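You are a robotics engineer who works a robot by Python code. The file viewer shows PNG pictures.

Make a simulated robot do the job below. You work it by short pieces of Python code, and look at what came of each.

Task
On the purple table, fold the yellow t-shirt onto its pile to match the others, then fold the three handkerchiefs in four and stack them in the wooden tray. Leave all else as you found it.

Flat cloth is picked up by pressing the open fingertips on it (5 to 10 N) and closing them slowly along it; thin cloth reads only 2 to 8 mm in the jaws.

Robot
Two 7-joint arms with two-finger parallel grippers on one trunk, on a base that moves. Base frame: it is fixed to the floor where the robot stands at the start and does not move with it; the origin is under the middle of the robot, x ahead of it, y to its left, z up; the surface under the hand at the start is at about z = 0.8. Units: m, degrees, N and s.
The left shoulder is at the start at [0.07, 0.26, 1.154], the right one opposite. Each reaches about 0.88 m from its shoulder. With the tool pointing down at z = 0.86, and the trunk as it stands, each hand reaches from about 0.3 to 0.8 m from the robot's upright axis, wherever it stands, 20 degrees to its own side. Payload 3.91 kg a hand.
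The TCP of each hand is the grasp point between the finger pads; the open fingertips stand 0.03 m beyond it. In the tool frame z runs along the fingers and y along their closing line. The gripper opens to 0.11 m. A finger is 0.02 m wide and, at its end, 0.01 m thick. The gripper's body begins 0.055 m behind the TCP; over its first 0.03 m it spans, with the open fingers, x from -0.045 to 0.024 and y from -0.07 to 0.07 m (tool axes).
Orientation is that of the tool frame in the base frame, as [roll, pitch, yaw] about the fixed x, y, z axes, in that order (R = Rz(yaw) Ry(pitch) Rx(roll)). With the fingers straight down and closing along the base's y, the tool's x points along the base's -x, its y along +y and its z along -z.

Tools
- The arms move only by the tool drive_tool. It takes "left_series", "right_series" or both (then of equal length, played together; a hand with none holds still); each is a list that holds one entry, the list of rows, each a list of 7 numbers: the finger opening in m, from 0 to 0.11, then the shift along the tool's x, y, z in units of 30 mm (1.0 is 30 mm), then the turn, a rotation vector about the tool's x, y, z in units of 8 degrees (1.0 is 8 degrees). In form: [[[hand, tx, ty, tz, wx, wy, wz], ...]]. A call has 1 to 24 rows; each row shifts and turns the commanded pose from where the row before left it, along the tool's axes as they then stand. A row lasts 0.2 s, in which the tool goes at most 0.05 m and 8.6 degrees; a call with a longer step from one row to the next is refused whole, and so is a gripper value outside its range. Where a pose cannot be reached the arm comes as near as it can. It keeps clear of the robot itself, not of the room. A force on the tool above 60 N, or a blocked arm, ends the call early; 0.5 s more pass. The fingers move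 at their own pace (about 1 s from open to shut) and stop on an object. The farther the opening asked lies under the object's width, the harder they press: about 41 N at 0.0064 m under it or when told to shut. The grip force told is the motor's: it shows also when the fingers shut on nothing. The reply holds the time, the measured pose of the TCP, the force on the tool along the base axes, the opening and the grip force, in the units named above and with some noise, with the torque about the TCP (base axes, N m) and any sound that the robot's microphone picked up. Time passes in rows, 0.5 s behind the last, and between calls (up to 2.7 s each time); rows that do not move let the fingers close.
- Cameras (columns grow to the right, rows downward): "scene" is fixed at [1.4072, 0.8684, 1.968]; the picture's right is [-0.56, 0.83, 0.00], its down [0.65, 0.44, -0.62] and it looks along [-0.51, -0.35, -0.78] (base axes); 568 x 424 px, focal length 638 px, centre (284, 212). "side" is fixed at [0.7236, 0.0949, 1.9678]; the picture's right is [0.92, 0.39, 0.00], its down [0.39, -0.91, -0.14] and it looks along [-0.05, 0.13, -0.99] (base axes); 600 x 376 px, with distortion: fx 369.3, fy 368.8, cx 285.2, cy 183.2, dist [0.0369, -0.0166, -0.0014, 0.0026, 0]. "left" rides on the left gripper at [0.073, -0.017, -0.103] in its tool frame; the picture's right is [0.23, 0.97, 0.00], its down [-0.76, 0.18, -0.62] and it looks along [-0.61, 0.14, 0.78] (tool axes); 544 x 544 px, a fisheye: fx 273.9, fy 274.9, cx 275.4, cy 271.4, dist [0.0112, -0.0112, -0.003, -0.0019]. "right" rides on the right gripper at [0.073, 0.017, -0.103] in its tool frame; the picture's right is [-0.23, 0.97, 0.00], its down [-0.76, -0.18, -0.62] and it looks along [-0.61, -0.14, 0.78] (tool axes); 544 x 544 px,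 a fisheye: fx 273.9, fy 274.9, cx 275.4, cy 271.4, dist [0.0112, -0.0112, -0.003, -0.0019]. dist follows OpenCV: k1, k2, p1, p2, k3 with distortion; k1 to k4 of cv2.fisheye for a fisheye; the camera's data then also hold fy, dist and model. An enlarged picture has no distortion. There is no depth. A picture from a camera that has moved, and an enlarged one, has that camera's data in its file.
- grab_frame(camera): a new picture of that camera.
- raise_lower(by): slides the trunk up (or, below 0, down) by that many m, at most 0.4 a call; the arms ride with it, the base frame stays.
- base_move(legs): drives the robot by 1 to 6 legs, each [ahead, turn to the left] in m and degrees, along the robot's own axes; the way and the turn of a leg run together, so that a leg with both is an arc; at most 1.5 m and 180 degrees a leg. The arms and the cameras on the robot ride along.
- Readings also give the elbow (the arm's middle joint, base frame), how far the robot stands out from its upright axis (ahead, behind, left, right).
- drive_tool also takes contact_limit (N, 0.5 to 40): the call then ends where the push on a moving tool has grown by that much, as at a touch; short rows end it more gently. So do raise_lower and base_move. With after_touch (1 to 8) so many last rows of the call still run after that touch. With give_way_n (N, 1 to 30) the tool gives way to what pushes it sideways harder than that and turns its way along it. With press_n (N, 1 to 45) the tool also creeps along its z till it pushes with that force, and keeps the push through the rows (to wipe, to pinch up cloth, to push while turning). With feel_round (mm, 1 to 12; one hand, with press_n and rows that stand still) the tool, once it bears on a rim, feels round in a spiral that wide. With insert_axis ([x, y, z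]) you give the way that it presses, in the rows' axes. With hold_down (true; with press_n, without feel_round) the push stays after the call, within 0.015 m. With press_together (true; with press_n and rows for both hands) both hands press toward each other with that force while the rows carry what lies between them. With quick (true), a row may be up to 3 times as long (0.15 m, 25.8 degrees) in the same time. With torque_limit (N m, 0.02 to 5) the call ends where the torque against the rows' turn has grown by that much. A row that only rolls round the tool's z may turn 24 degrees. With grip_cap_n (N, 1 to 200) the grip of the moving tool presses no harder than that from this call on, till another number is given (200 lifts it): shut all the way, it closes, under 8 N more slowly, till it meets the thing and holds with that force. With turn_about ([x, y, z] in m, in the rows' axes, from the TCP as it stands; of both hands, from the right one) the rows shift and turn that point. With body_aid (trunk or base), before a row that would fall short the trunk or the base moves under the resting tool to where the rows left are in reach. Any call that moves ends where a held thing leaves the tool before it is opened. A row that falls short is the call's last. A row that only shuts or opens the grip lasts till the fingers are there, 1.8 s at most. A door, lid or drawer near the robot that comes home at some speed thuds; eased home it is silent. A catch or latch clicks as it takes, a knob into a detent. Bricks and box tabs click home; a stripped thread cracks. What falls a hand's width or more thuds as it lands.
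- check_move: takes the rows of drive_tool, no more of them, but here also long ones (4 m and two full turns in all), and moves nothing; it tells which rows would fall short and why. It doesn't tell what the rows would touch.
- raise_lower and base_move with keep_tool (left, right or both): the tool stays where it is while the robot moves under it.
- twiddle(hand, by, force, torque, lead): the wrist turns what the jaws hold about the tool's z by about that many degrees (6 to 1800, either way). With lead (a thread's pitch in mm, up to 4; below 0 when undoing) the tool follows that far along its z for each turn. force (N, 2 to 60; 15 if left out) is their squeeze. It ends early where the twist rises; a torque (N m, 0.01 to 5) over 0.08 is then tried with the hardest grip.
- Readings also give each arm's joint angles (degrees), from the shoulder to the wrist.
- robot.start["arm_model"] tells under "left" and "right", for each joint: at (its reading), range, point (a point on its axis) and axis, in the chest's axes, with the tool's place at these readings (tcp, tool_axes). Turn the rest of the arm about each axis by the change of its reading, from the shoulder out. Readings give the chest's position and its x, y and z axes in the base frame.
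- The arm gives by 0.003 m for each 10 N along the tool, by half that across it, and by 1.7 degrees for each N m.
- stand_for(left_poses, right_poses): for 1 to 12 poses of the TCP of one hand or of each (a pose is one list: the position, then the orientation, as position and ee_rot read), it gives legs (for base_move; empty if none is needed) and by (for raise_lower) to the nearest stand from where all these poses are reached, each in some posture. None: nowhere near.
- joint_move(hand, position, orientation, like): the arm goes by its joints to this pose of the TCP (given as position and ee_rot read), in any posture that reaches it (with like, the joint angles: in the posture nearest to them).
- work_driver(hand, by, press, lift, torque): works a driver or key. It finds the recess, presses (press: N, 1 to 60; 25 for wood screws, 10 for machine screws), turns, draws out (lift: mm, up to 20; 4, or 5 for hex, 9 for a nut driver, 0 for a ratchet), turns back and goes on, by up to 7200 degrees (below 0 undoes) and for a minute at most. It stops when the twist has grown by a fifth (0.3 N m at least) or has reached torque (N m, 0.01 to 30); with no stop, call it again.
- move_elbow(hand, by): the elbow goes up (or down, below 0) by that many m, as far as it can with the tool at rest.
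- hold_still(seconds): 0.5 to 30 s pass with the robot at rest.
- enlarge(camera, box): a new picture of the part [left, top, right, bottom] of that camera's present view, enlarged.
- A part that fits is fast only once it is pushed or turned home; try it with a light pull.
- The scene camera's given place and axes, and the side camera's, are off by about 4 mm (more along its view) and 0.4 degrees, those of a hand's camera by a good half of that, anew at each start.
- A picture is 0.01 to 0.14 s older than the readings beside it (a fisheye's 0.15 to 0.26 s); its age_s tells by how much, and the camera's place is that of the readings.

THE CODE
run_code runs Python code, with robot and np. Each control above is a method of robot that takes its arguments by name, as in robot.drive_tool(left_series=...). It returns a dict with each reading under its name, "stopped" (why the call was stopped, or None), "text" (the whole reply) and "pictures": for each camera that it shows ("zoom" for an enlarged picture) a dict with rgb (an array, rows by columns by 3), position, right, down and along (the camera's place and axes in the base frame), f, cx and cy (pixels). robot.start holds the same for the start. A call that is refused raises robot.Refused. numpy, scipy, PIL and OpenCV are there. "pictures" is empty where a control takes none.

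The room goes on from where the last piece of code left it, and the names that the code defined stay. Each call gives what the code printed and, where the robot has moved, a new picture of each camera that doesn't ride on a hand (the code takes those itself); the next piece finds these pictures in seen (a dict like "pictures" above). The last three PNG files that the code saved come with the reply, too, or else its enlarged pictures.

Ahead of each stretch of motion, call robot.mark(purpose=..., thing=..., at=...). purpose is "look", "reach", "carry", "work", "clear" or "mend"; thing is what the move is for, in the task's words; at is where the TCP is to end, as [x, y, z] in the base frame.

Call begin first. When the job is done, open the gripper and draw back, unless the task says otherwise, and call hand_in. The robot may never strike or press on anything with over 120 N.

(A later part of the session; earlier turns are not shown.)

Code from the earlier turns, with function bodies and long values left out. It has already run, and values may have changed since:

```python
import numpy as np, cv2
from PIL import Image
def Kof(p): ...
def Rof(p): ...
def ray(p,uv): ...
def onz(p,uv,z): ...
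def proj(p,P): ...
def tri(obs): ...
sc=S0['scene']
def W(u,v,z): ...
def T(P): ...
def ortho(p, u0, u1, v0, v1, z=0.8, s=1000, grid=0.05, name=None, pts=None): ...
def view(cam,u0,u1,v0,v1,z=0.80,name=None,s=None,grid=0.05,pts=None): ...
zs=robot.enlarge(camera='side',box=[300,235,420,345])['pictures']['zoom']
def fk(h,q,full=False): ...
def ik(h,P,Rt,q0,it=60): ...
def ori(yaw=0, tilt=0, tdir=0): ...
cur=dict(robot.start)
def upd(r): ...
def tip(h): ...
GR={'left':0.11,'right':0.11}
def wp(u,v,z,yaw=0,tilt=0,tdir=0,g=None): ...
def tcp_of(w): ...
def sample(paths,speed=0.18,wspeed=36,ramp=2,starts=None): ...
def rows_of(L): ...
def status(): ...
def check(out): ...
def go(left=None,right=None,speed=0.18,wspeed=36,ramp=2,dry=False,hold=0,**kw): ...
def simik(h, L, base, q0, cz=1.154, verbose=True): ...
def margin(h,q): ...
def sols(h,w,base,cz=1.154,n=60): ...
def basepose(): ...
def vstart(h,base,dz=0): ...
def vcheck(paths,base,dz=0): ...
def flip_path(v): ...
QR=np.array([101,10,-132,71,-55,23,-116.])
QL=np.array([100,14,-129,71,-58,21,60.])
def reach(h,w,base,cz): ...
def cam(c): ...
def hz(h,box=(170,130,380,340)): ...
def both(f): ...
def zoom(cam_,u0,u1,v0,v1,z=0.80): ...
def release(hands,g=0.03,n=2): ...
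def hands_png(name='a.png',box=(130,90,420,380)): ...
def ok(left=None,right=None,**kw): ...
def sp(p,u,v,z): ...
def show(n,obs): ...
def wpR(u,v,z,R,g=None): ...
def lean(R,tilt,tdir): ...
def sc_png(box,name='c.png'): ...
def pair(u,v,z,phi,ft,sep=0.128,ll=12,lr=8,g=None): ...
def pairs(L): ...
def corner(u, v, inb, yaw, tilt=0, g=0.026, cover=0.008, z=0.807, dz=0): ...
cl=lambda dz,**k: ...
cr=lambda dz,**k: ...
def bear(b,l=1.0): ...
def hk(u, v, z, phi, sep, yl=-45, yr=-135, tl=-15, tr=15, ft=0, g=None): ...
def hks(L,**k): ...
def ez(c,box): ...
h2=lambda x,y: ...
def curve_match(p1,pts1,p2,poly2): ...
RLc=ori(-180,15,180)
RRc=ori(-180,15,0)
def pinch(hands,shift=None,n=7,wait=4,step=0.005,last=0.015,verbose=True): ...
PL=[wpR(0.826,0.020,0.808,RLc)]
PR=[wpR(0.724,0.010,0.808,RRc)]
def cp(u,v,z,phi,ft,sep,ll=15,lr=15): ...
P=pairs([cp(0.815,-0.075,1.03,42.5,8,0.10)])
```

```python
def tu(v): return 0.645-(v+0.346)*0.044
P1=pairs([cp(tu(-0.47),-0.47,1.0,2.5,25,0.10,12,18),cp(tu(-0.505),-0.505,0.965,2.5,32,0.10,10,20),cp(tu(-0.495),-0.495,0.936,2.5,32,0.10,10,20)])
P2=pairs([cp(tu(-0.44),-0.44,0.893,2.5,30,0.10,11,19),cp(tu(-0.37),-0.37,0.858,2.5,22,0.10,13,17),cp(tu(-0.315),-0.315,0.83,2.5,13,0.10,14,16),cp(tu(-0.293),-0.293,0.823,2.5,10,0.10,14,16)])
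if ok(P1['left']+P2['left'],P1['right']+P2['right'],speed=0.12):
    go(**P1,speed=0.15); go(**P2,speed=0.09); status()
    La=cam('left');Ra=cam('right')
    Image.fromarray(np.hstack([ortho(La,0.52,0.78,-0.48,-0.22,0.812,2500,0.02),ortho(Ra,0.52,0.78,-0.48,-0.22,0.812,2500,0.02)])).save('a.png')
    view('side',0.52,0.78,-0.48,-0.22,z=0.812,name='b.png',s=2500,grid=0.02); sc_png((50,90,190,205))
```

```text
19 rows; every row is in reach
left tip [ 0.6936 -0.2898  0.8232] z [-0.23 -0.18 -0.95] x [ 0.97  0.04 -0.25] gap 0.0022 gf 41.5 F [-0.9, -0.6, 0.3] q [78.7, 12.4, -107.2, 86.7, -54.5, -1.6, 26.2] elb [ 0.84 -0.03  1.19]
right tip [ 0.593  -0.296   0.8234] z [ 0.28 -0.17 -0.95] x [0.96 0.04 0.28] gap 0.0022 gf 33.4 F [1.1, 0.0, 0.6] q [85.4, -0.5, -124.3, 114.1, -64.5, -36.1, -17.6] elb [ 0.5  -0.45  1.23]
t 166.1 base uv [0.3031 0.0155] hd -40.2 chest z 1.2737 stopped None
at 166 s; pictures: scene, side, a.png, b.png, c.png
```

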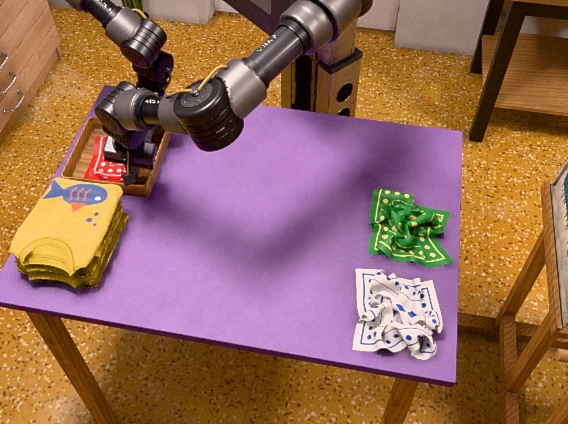

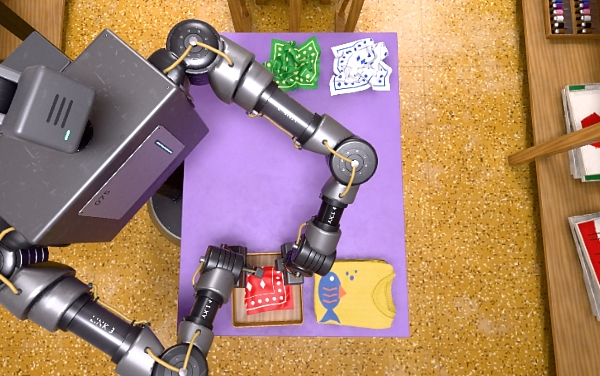

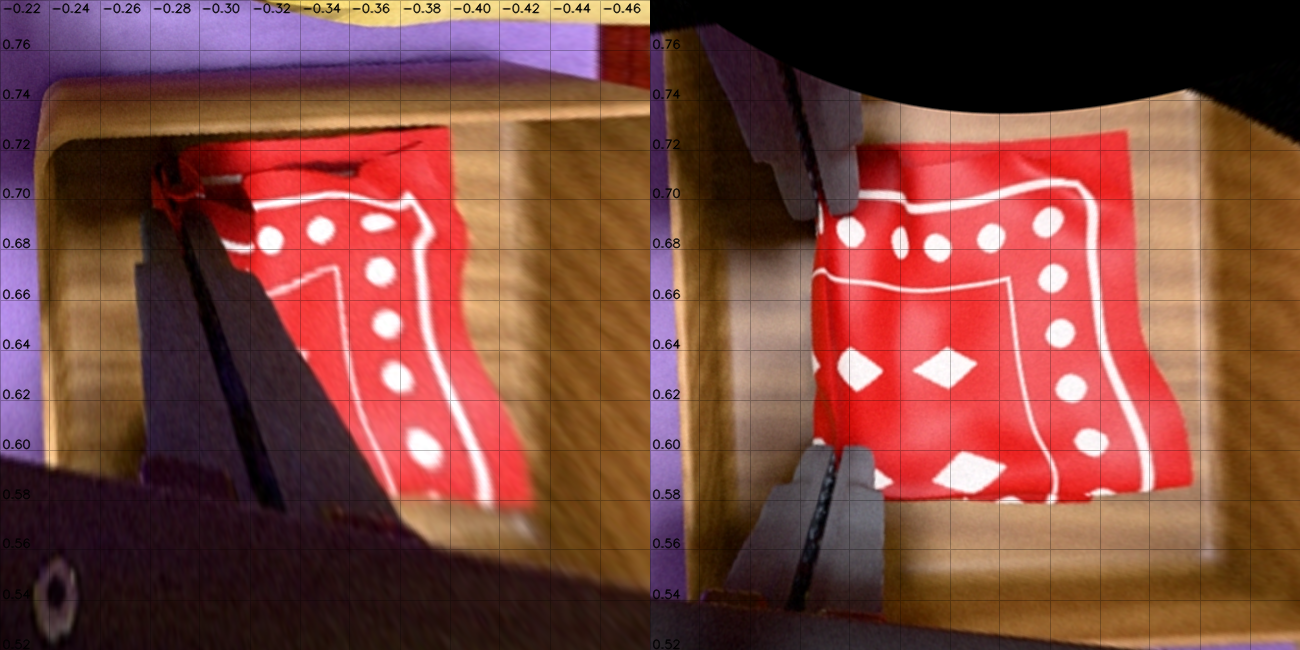

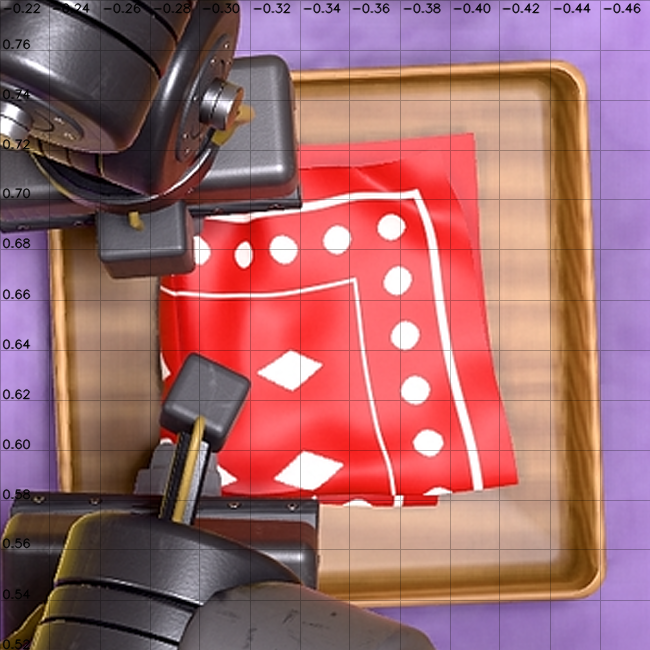

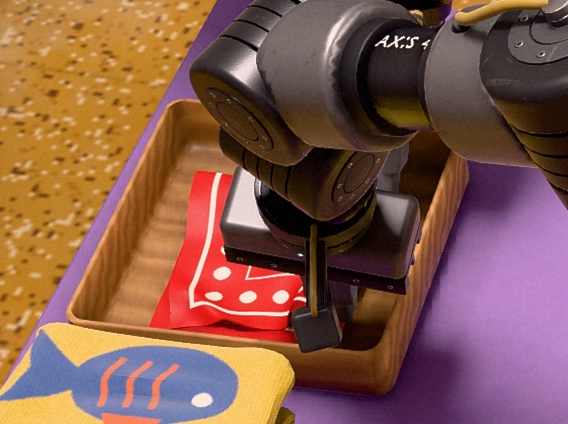

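```python
robot.mark(purpose='clear',thing='red handkerchief',at=list(W(0.66,-0.24,0.98)))
release(['left','right'],0.022,1)
P=pairs([cp(tu(-0.29),-0.287,0.87,2.5,8,0.12,14,16),cp(0.66,-0.22,0.95,0,5,0.19,8,8)])
if ok(**P):
    go(**P,speed=0.16); status()
    La=cam('left');Ra=cam('right')
    Image.fromarray(np.hstack([ortho(La,0.52,0.78,-0.48,-0.22,0.812,2500,0.02),ortho(Ra,0.52,0.78,-0.48,-0.22,0.812,2500,0.02)])).save('a.png')
    view('side',0.52,0.78,-0.48,-0.22,z=0.812,name='b.png',s=3000,grid=0.02); sc_png((65,112,170,195))
```

```text
7 rows; every row is in reach
left tip [ 0.7552 -0.2204  0.9497] z [-0.15 -0.09 -0.99] x [ 0.99  0.01 -0.15] gap 0.0224 gf 0.0 F [0.2, -0.2, -0.3] q [94.9, 22.2, -104.8, 102.6, -67.8, 6.4, 31.2] elb [0.88 0.02 1.3 ]
right tip [ 0.5638 -0.2202  0.9506] z [ 0.13 -0.08 -0.99] x [0.99 0.   0.13] gap 0.0221 gf 0.1 F [0.0, -0.1, -0.3] q [102.3, -7.5, -109.9, 127.6, -70.7, -10.4, 3.1] elb [ 0.52 -0.41  1.34]
t 173.3 base uv [0.3031 0.0155] hd -40.2 chest z 1.2736 stopped None
at 173 s; pictures: scene, side, a.png, b.png, c.png
```

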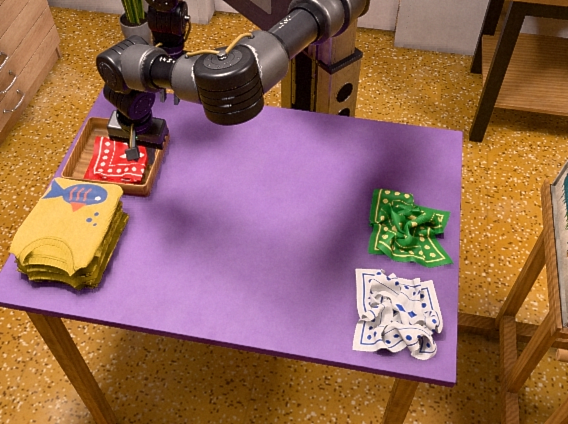

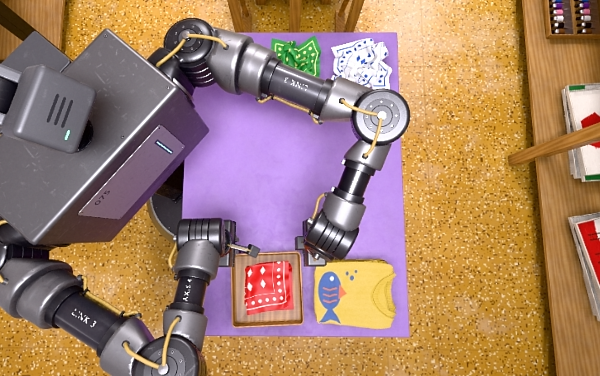

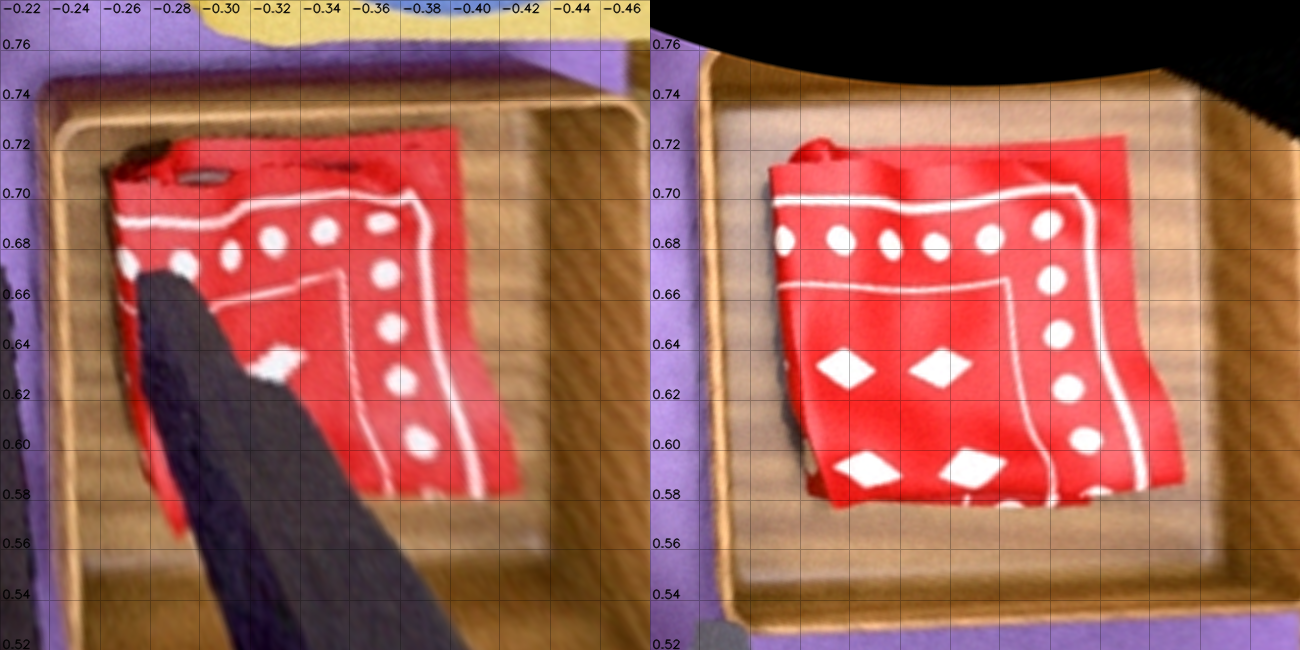

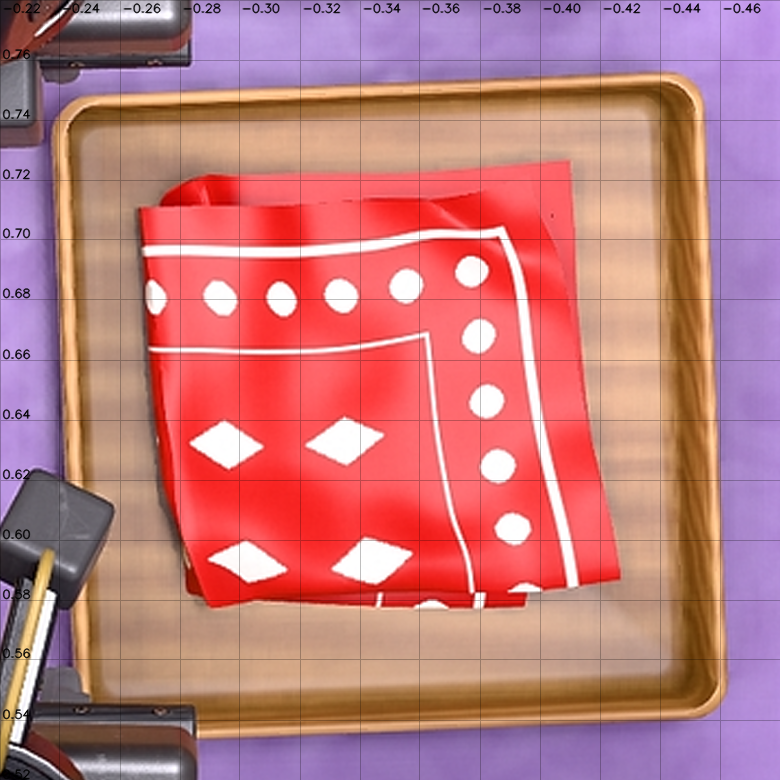

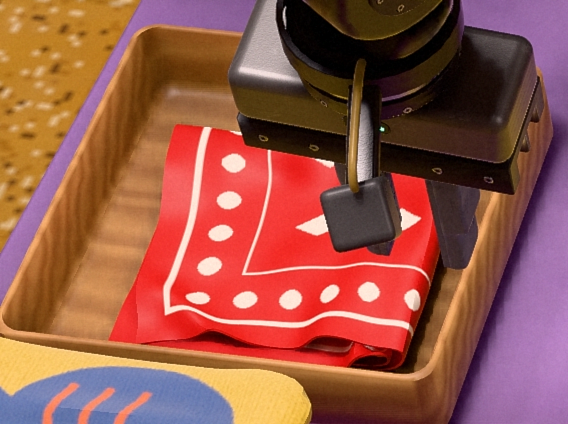

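```python
BH=(0.303,0.0155)
for cz in(1.274,1.204):
    for hd in(50,56,62):
        l=corner(0.653,0.464,-50,40,-12); r_=corner(0.798,0.473,248,-22,12)
        ql,el=simik('left',[l],(*BH,hd),QL+[0,0,0,0,0,0,60],cz,False); qr,er=simik('right',[r_],(*BH,hd),QR,cz,False)
        print('green',cz,hd,ql.round(0),'%.3f'%el,qr.round(0),'%.3f'%er)
    for hd in(28,34,40):
        l=corner(0.854,0.433,-40,-130,20,g=0.034); r_=corner(0.852,0.268,53,-217,-10,g=0.034)
        ql,el=simik('left',[l],(*BH,hd),QL,cz,False); qr,er=simik('right',[r_],(*BH,hd),QR+[0,0,0,0,0,0,90],cz,False)
        print('white',cz,hd,ql.round(0),'%.3f'%el,qr.round(0),'%.3f'%er)
ims=[ortho(zoom('scene',u0,u1,0.25,0.50),u0,u1,0.25,0.50,0.803,2400,0.02) for (u0,u1) in((0.60,0.84),(0.83,1.07))]
Image.fromarray(np.hstack(ims)).save('a.png')
```

```text
green 1.274 50 [  84.   -5. -121.   72.  -55.   -8.  159.] 0.000 [  83.   -4. -139.   38.  -40.   39. -136.] 0.000
green 1.274 56 [  83.  -13. -122.   62.  -55.   -4.  154.] 0.000 [  86.    8. -135.   53.  -39.   30. -133.] 0.000
green 1.274 62 [  79.  -21. -117.   50.  -58.   -3.  143.] 0.000 [  88.   19. -134.   64.  -38.   24. -130.] 0.000
white 1.274 28 [  84.  -12. -144.   44.  -45.   10.    4.] 0.000 [  77.  -15. -130.   22.  -57.   37.   26.] 0.000
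white 1.274 34 [  80.  -20. -142.   31.  -47.   13.   -5.] 0.011 [  80.    2. -115.   44.  -59.   19.   30.] 0.000
white 1.274 40 [  57.  -21.  -39.   22.  -16.  -64. -114.] 0.010 [  80.   14. -113.   58.  -58.   13.   36.] 0.000
green 1.204 50 [  92.   -3. -117.   80.  -60.   -5.  164.] 0.000 [  92.    0. -135.   51.  -44.   37. -134.] 0.000
green 1.204 56 [  91.  -11. -118.   71.  -59.   -2.  159.] 0.000 [  94.   11. -132.   63.  -44.   30. -131.] 0.000
green 1.204 62 [  90.  -20. -119.   61.  -59.    3.  153.] 0.000 [  96.   22. -132.   72.  -43.   24. -128.] 0.000
white 1.204 28 [  95.  -10. -144.   57.  -46.   12.   10.] 0.000 [  86.   -8. -117.   39.  -65.   27.   28.] 0.000
white 1.204 34 [  90.  -19. -144.   42.  -48.   17.    2.] 0.000 [  87.    5. -112.   55.  -64.   19.   35.] 0.000
white 1.204 40 [  94.  -18. -143.   53.  -39.   12.    3.] 0.054 [  88.   17. -111.   67.  -63.   14.   40.] 0.000
at 173 s; pictures: a.png
```

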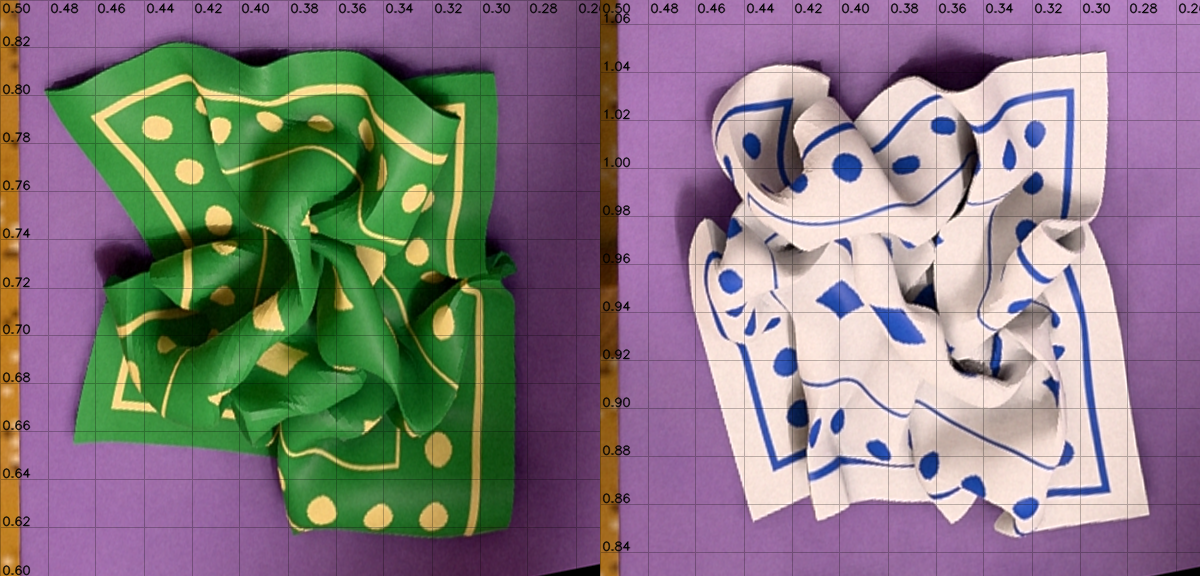

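```python
now=cam('scene')
a_=Image.fromarray(sc['rgb']).crop((260,20,380,140)).resize((720,720),Image.LANCZOS)
b_=Image.fromarray(now['rgb']).crop((260,20,380,140)).resize((720,720),Image.LANCZOS)
Image.fromarray(np.hstack([np.array(a_),np.array(b_)])).save('a.png')
def col_pts(base,xs,y,z):
    b=np.array([base[0],base[1],0]); return [W(*(b+bear(base[2],x)+bear(base[2]+90,y)+[0,0,z])) for x in xs]
for name,p_,base in(('start',sc,(0.0034,-0.0008,-23.4)),('now',now,basepose())):
    for y in(0.1,-0.1):
        print(name,y,[tuple((proj(p_,P)[0]-[260,20])*6//1) for P in col_pts(base,(-0.085,-0.05,0.0),y,0.6 if name=='start' else 0.8)])
```

```text
start 0.1 [(np.float64(503.0), np.float64(328.0)), (np.float64(469.0), np.float64(362.0)), (np.float64(421.0), np.float64(412.0))]
start -0.1 [(np.float64(201.0), np.float64(198.0)), (np.float64(166.0), np.float64(230.0)), (np.float64(116.0), np.float64(277.0))]
now 0.1 [(np.float64(483.0), np.float64(460.0)), (np.float64(425.0), np.float64(493.0)), (np.float64(341.0), np.float64(540.0))]
now -0.1 [(np.float64(204.0), np.float64(242.0)), (np.float64(147.0), np.float64(271.0)), (np.float64(65.0), np.float64(314.0))]
at 173 s; pictures: a.png
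```

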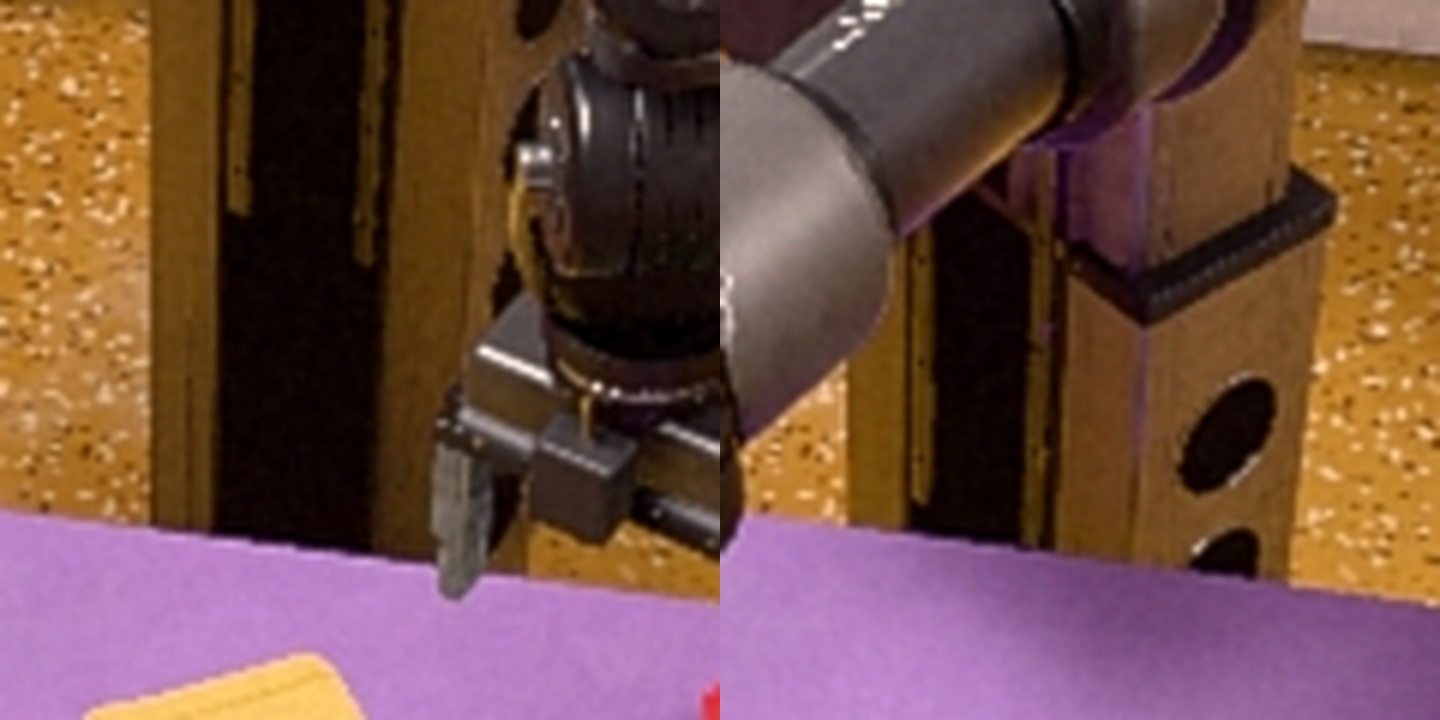

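```python
robot.mark(purpose='reach',thing='green handkerchief',at=list(W(0.73,0.45,0.835)))
r=upd(robot.base_move(legs=[[-0.06,47],[0.045,47]])); status()
GC=0.034
PL=[corner(0.653,0.464,-50,40,-14,g=GC,cover=0.01,dz=0.08)]; PR=[corner(0.798,0.473,248,-22,14,g=GC,cover=0.01,dz=0.08)]
if ok(PL,PR):
    go(left=PL,right=PR); status()
    La=cam('left');Ra=cam('right')
    Image.fromarray(np.hstack([ortho(La,0.61,0.74,0.38,0.51,0.802,4500,0.01,pts=[(0.653,0.464)]),ortho(Ra,0.72,0.85,0.38,0.51,0.802,4500,0.01,pts=[(0.798,0.473)])])).save('a.png')
    Image.fromarray(np.hstack([La['rgb'],Ra['rgb']])).save('b.png')
```

```text
left tip [0.4851 0.516  0.9501] z [ 0.1  -0.13 -0.99] x [-0.07  0.99 -0.14] gap 0.0224 gf 0.1 F [0.1, -0.1, -0.1] q [95.0, 22.2, -104.7, 103.0, -68.0, 5.9, 31.5] elb [0.23 0.62 1.3 ]
right tip [0.4993 0.3258 0.9502] z [ 0.07  0.14 -0.99] x [-0.07  0.99  0.14] gap 0.0221 gf 0.1 F [-0.1, 0.4, -0.3] q [102.2, -7.4, -109.9, 127.5, -70.7, -10.5, 2.9] elb [0.69 0.3  1.34]
t 178.1 base uv [0.2854 0.0527] hd 54.3 chest z 1.2736 stopped None
20 rows; every row is in reach
left tip [0.6559 0.4304 0.8841] z [ 0.18  0.16 -0.97] x [-0.75 -0.62 -0.24] gap 0.0342 gf 0.0 F [-0.4, 0.3, 0.4] q [82.0, -9.3, -99.8, 75.4, -75.3, -18.5, 159.8] elb [0.4  0.5  1.22]
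right tip [0.8056 0.4409 0.884 ] z [-0.22  0.09 -0.97] x [-0.9   0.37  0.24] gap 0.0342 gf 0.0 F [0.0, -0.2, -0.1] q [94.2, 17.8, -128.2, 67.0, -46.8, 28.0, -137.0] elb [0.83 0.2  1.28]
t 182.6 base uv [0.2854 0.0527] hd 54.2 chest z 1.275 stopped None
at 183 s; pictures: scene, side, a.png, b.png
```

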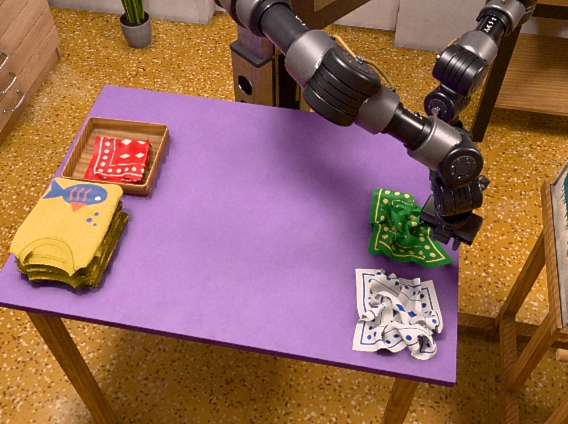

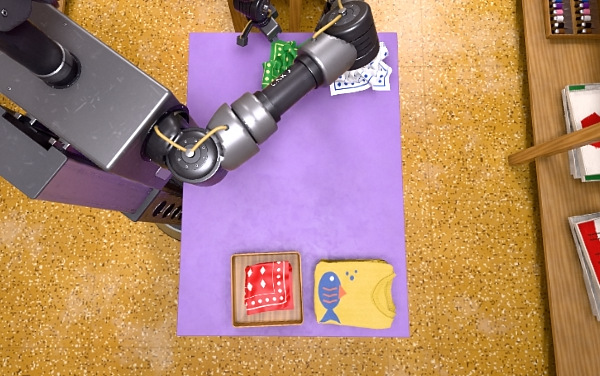

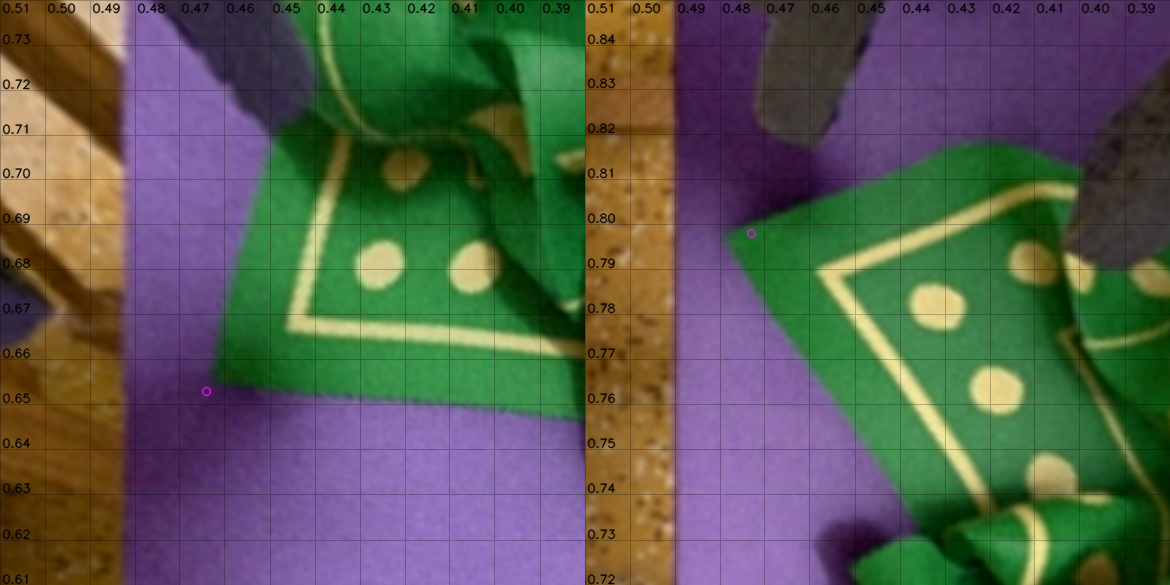

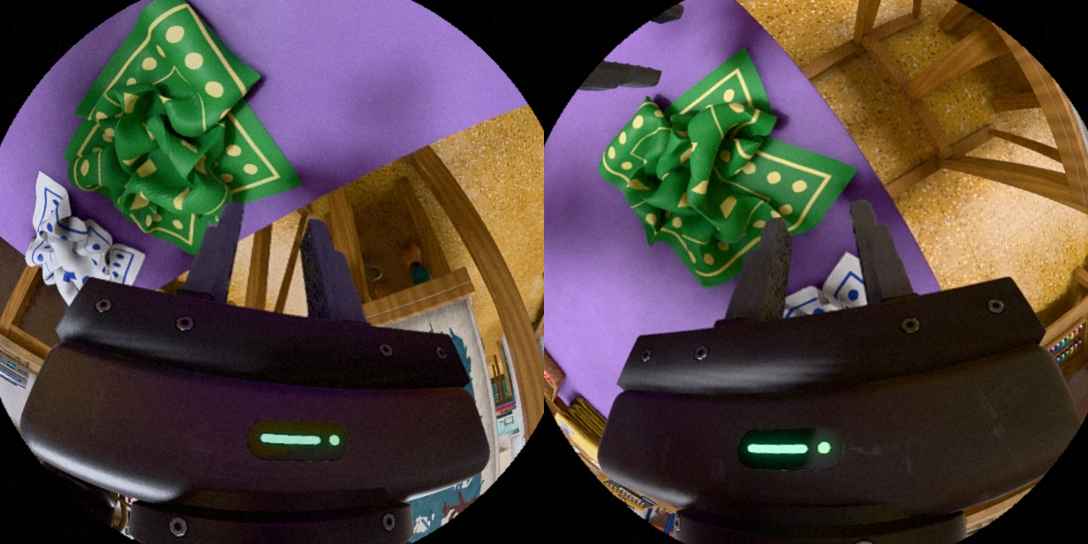

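```python
PL=[corner(0.655,0.4635,-53,37,-14,g=GC,cover=0.010,z=0.8065)]; PR=[corner(0.797,0.476,251,-19,14,g=GC,cover=0.011,z=0.8065)]
if ok(PL,PR):
    go(left=PL,right=PR,speed=0.1)
    pinch(['left','right'],shift={'left':bear(-53,0.006),'right':bear(251,0.006)},n=7,step=0.004)
    hands_png(box=(180,110,380,310))
```

```text
5 rows; every row is in reach
left tip [0.6753 0.4391 0.8027] z [ 0.2   0.15 -0.97] x [-0.77 -0.59 -0.25] gap 0.0022 gf 41.0 F [-1.5, -0.1, 7.1] q [74.7, -12.7, -106.6, 60.5, -63.2, -18.4, 146.0] elb [0.41 0.48 1.17]
right tip [0.7844 0.4448 0.8046] z [-0.23  0.08 -0.97] x [-0.92  0.31  0.24] gap 0.0 gf 7.7 F [-0.2, 0.9, 7.1] q [85.4, 13.0, -130.6, 58.9, -41.5, 27.0, -140.8] elb [0.81 0.22 1.22]
t 192.0 base uv [0.2854 0.0527] hd 54.2 chest z 1.2732 stopped None
at 192 s; pictures: scene, side, a.png
```

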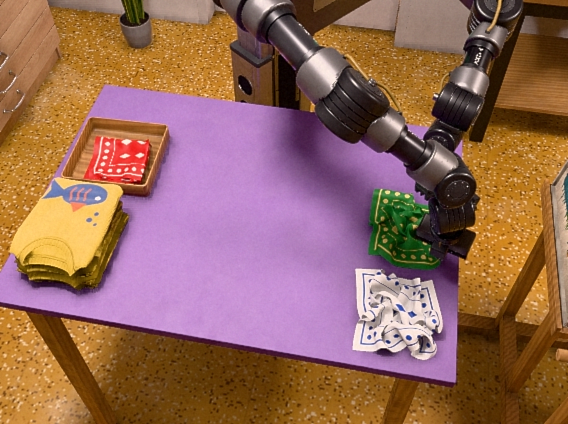

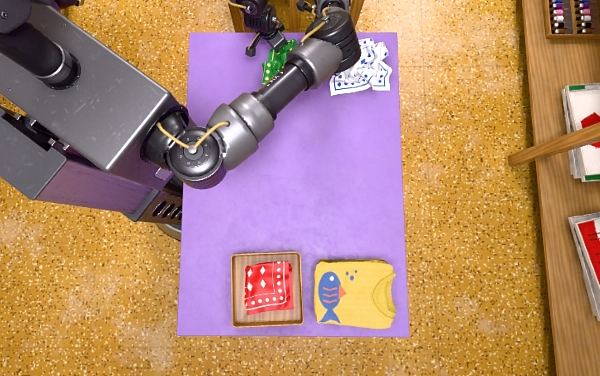

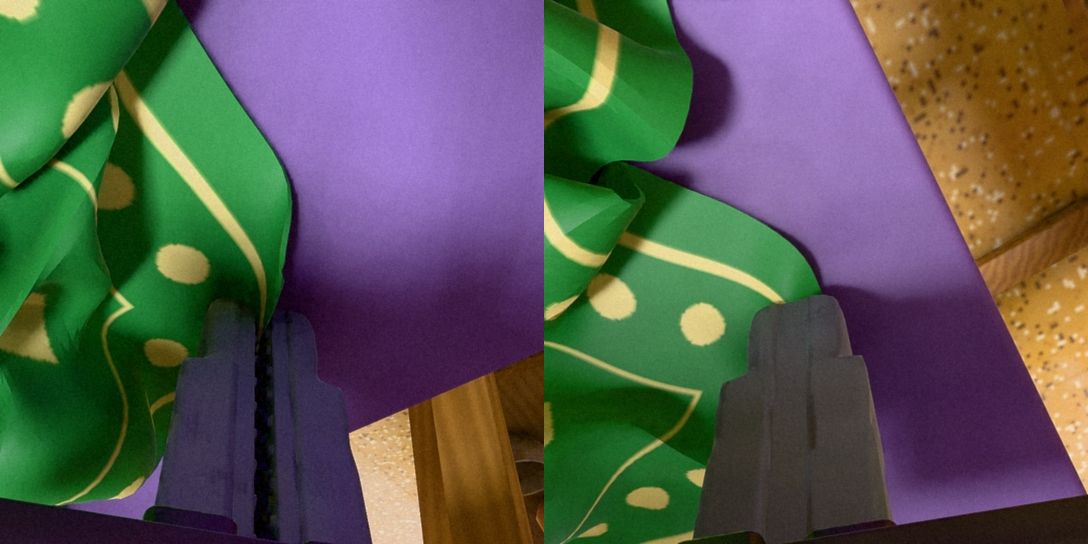

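```python
robot.mark(purpose='mend',thing='green handkerchief',at=list(W(0.785,0.445,0.835)))
pl=tip('left')[0]
PL=[wpR(pl[0],pl[1],0.808,ori(37,-20,217)),wpR(pl[0]-0.003,pl[1],0.812,ori(37,-27,217))]
PR=[wpR(0.788,0.444,0.82,ori(-19,12,161),0.0),wpR(0.79,0.44,0.85,ori(-19,5,161),0.036)]
if ok(PL,PR):
    go(left=PL,right=PR,speed=0.12); status()
    Ra=cam('right')
    ortho(Ra,0.72,0.85,0.37,0.50,0.802,5500,0.01,'a.png'); Image.fromarray(hz('right',(160,80,400,320))['rgb']).save('b.png')
```

```text
4 rows; every row is in reach
left tip [0.6732 0.439  0.8093] z [ 0.36  0.27 -0.89] x [-0.71 -0.53 -0.45] gap 0.0022 gf 41.1 F [0.1, 0.9, 0.7] q [74.2, -8.1, -108.9, 75.5, -57.9, -35.5, 152.3] elb [0.39 0.5  1.16]
right tip [0.7906 0.439  0.8463] z [-0.08  0.03 -1.  ] x [-0.94  0.33  0.09] gap 0.0364 gf 0.0 F [-0.1, 0.0, -0.2] q [91.0, 12.6, -127.9, 66.8, -51.6, 18.7, -137.3] elb [0.81 0.22 1.26]
t 193.5 base uv [0.2854 0.0527] hd 54.2 chest z 1.2744 stopped None
at 193 s; pictures: scene, side, a.png, b.png
```

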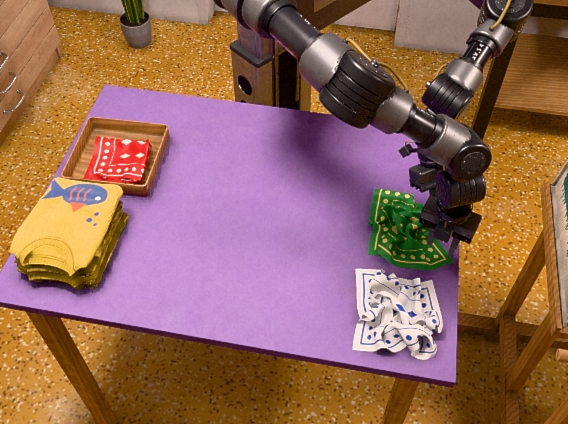

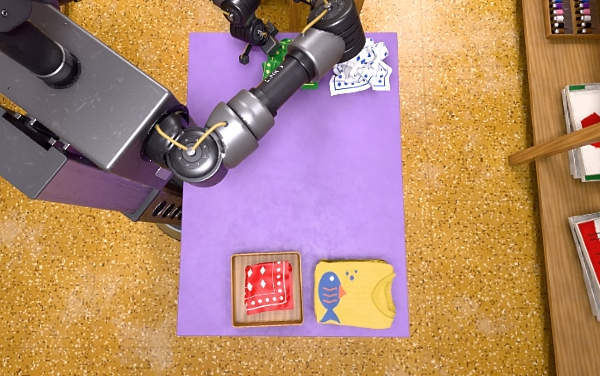

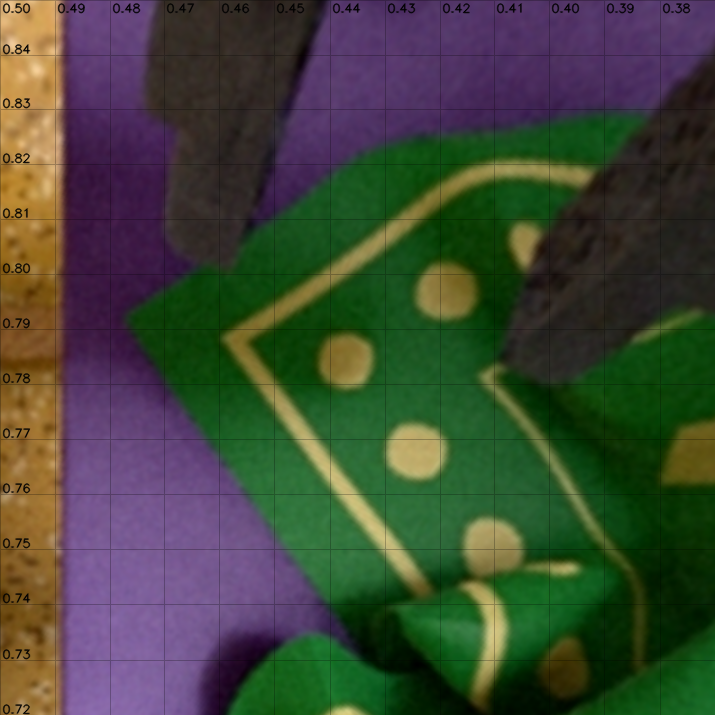

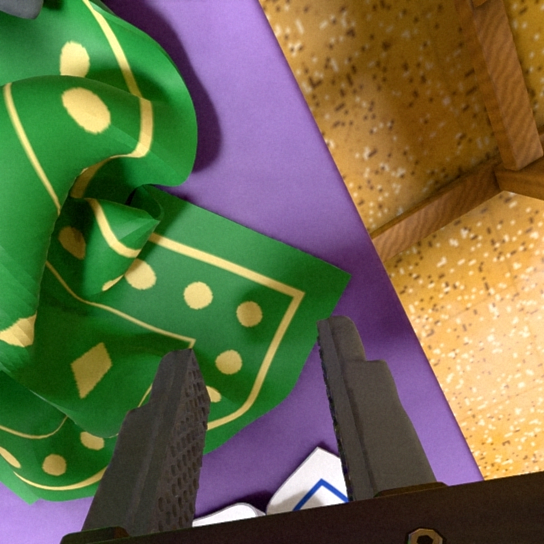

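```python
GR['right']=0.036
PR=[corner(0.792,0.4765,257,-13,4,g=0.036,cover=0.015,z=0.805)]
if ok(None,PR):
    go(right=PR,speed=0.1)
    pinch(['right'],shift={'right':bear(257,0.003)},n=8,step=0.004)
    Image.fromarray(hz('right',(180,110,380,310))['rgb']).save('b.png')
```

```text
4 rows; every row is in reach
left tip [0.6724 0.439  0.8095] z [ 0.36  0.27 -0.89] x [-0.71 -0.54 -0.45] gap 0.0022 gf 40.9 F [-0.2, 0.2, 0.1] q [74.1, -8.1, -108.9, 75.5, -57.9, -35.5, 152.2] elb [0.39 0.5  1.16]
right tip [0.7831 0.4433 0.8029] z [-0.06  0.02 -1.  ] x [-0.97  0.22  0.07] gap 0.0 gf 2.0 F [-0.4, 0.0, 8.3] q [86.4, 9.1, -131.1, 61.5, -47.8, 18.1, -143.2] elb [0.79 0.24 1.23]
t 202.5 base uv [0.2854 0.0527] hd 54.2 chest z 1.2744 stopped None
at 203 s; pictures: scene, side, b.png
```

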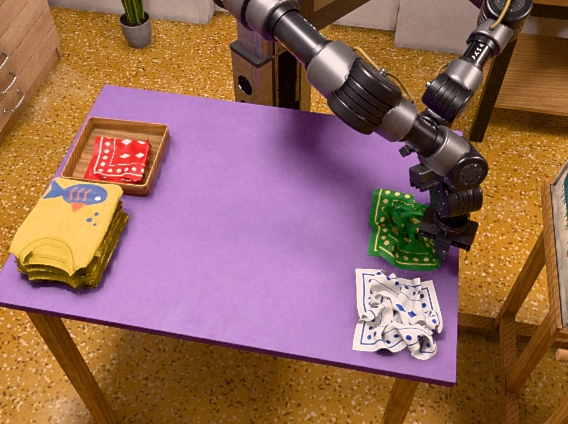

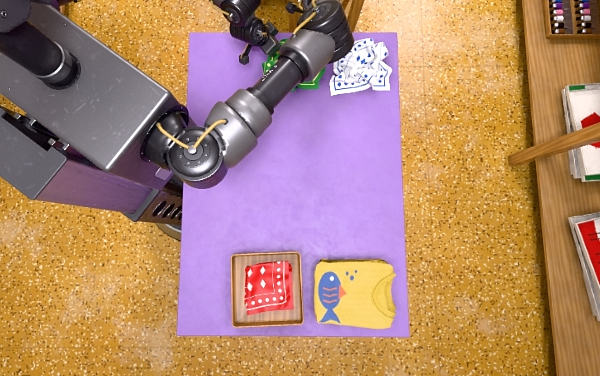

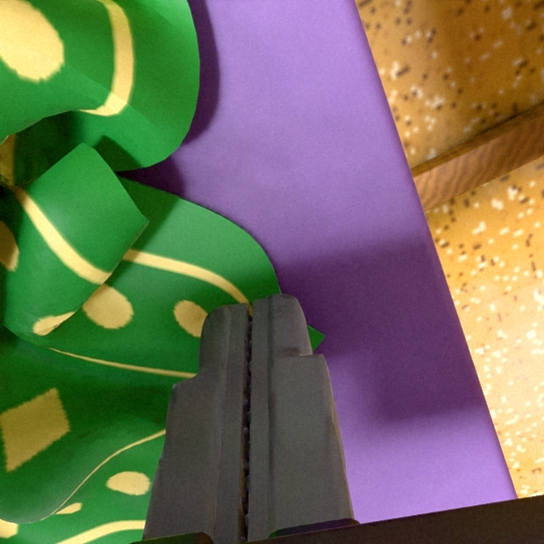

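```python
PR=[wpR(0.783,0.443,0.82,ori(-18,3,161),0.0),wpR(0.785,0.447,0.85,ori(-55,0,161),0.038)]
if ok(None,PR):
    go(right=PR,speed=0.12); status()
    Ra=cam('right')
    ortho(Ra,0.72,0.85,0.37,0.50,0.802,5500,0.01,'a.png'); Image.fromarray(hz('right',(160,80,400,320))['rgb']).save('b.png')
```

```text
8 rows; every row is in reach
left tip [0.6728 0.4391 0.8091] z [ 0.36  0.27 -0.89] x [-0.71 -0.54 -0.45] gap 0.0022 gf 41.0 F [-0.2, 0.5, 0.2] q [74.1, -8.1, -108.8, 75.6, -57.9, -35.5, 152.3] elb [0.39 0.5  1.16]
right tip [0.7844 0.4462 0.8462] z [-0.01 -0.01 -1.  ] x [-0.58  0.82 -0.  ] gap 0.0389 gf 0.0 F [-0.1, 0.0, -0.2] q [88.0, 10.2, -120.4, 63.0, -61.6, 12.0, -104.9] elb [0.79 0.23 1.25]
t 204.7 base uv [0.2854 0.0527] hd 54.2 chest z 1.2744 stopped None
at 205 s; pictures: scene, side, a.png, b.png
```

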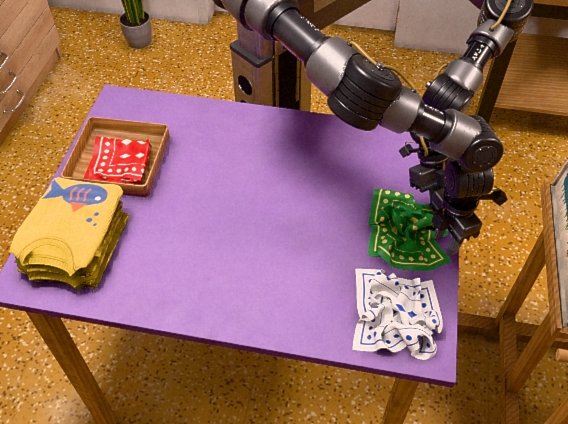

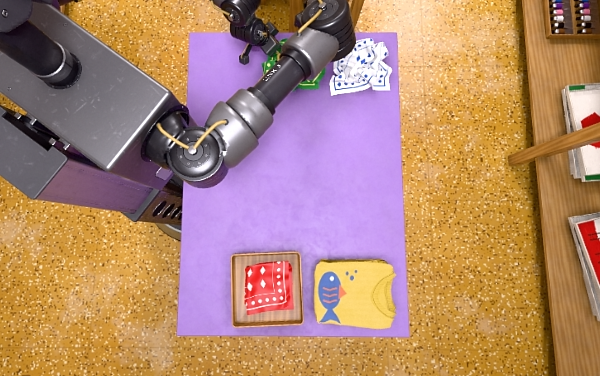

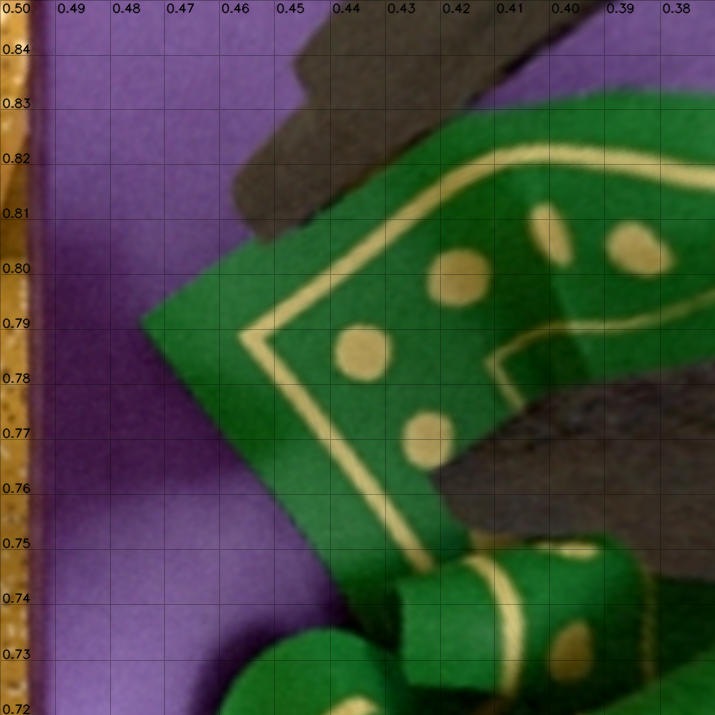

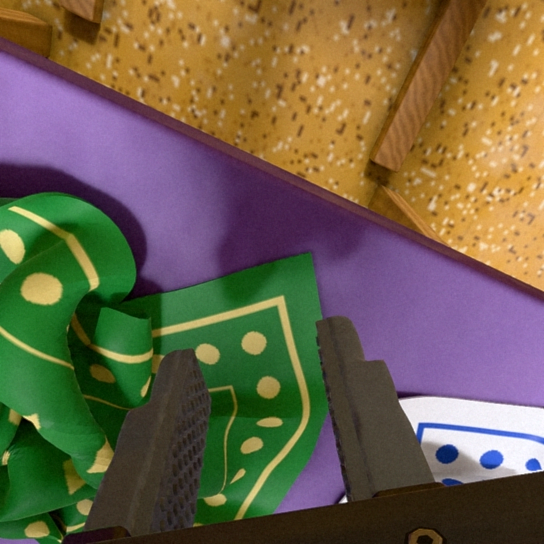

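```python
c=np.array([0.7915,0.4745,0.8045])+bear(217,0.027)+bear(-55,0.014)
PR=[(c,ori(-53),0.037)]
if ok(None,PR):
    go(right=PR,speed=0.1)
    pinch(['right'],shift={'right':bear(217,0.004)},n=7,step=0.005)
    Image.fromarray(hz('right',(180,110,380,310))['rgb']).save('b.png')
```

```text
4 rows; every row is in reach
left tip [0.6724 0.439  0.8093] z [ 0.36  0.27 -0.89] x [-0.71 -0.54 -0.45] gap 0.0022 gf 40.7 F [-0.1, 0.5, 0.2] q [74.1, -8.1, -108.9, 75.6, -57.9, -35.5, 152.3] elb [0.39 0.5  1.16]
right tip [0.7753 0.445  0.8024] z [ 0.  0. -1.] x [-0.6  0.8  0. ] gap 0.0025 gf 40.3 F [-0.4, -0.8, 6.5] q [83.4, 8.7, -121.8, 60.2, -57.7, 9.6, -106.6] elb [0.78 0.24 1.22]
t 208.9 base uv [0.2854 0.0527] hd 54.2 chest z 1.2745 stopped None
at 209 s; pictures: scene, side, b.png
```

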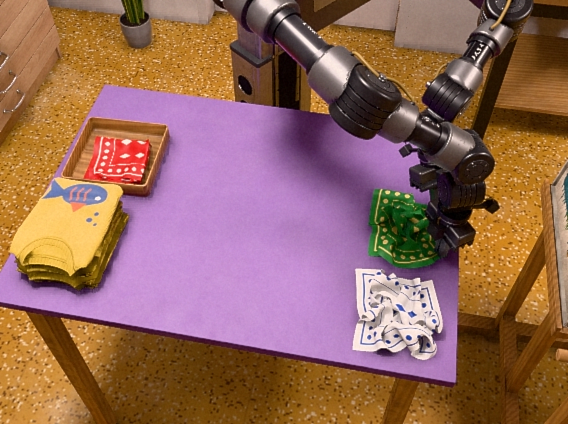

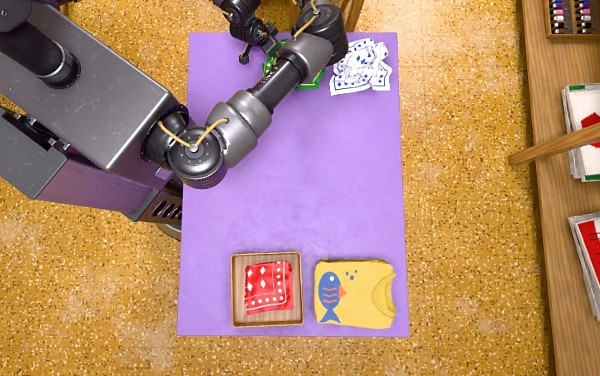

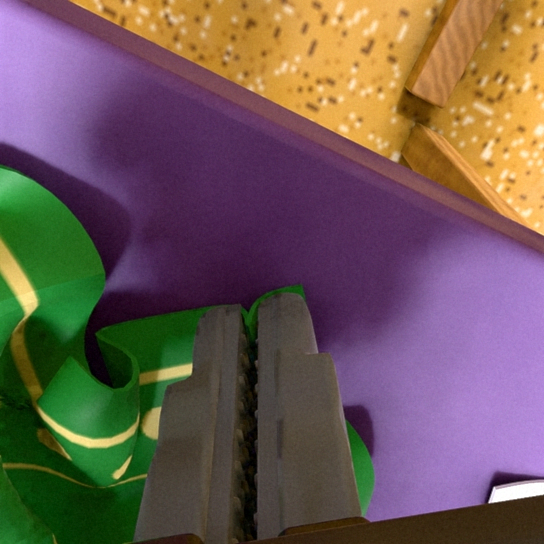

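```python
robot.mark(purpose='carry',thing='green handkerchief',at=list(W(0.90,0.04,1.12)))
def hkw(u,v,z,phi,sep,phl,phr,tl,tr,dzl=0,ft=0):
    d=bear(phi+90); c=np.array([u,v,z])
    return (c+d*sep/2+[0,0,dzl],lean(ori(-40+phl,tl,140+phl),ft,phi),None),(c-d*sep/2,lean(ori(-180+phr,tr,phr),ft,phi),None)
def L2d(P): return dict(left=[p[0] for p in P],right=[p[1] for p in P])
P=L2d([hkw(0.715,0.43,0.88,90,0.125,72,118,-24,0),hkw(0.695,0.41,1.01,78,0.18,62,90,-16,3),hkw(0.675,0.455,1.12,54,0.205,54,54,-14,5,-0.01)])
if ok(**P):
    go(**P,speed=0.16); status()
    if min(cur['left_finger_gap'],cur['right_finger_gap'])>0.001:
        r=upd(robot.base_move(legs=[[0,-54.5]])); status()
    pc=ez('scene',(100,70,340,290)); Image.fromarray(pc['rgb']).resize((1136,848),Image.LANCZOS).save('c.png')
    hands_png(box=(130,60,420,350))
```

```text
14 rows; every row is in reach
left tip [0.5924 0.5155 1.11  ] z [ 0.24  0.06 -0.97] x [-0.94 -0.23 -0.25] gap 0.0022 gf 40.9 F [0.1, 0.4, 0.0] q [114.4, 9.8, -103.8, 95.1, -68.0, 12.8, 137.8] elb [0.29 0.56 1.42]
right tip [0.7583 0.3952 1.1168] z [ 0.06  0.07 -1.  ] x [0.58 0.81 0.09] gap 0.0022 gf 40.8 F [0.2, 0.2, -0.5] q [121.2, 20.6, -115.3, 97.5, -71.8, 22.3, -15.3] elb [0.81 0.15 1.45]
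t 212.3 base uv [0.2854 0.0527] hd 54.2 chest z 1.2748 stopped None
left tip [0.8432 0.0693 1.1094] z [ 0.19 -0.16 -0.97] x [-0.73  0.63 -0.25] gap 0.0022 gf 40.7 F [0.3, 0.1, 0.0] q [114.3, 9.8, -103.8, 95.2, -68.0, 12.7, 137.9] elb [0.71 0.34 1.42]
right tip [ 0.8408 -0.1352  1.1165] z [ 0.08 -0.01 -1.  ] x [ 1.   -0.01  0.08] gap 0.0022 gf 41.3 F [0.1, 0.0, -0.5] q [121.1, 20.6, -115.3, 97.5, -71.8, 22.2, -15.3] elb [ 0.67 -0.32  1.45]
t 215.3 base uv [0.2887 0.0491] hd -0.6000000000000014 chest z 1.2748 stopped None
at 216 s; pictures: scene, side, c.png, a.png
```

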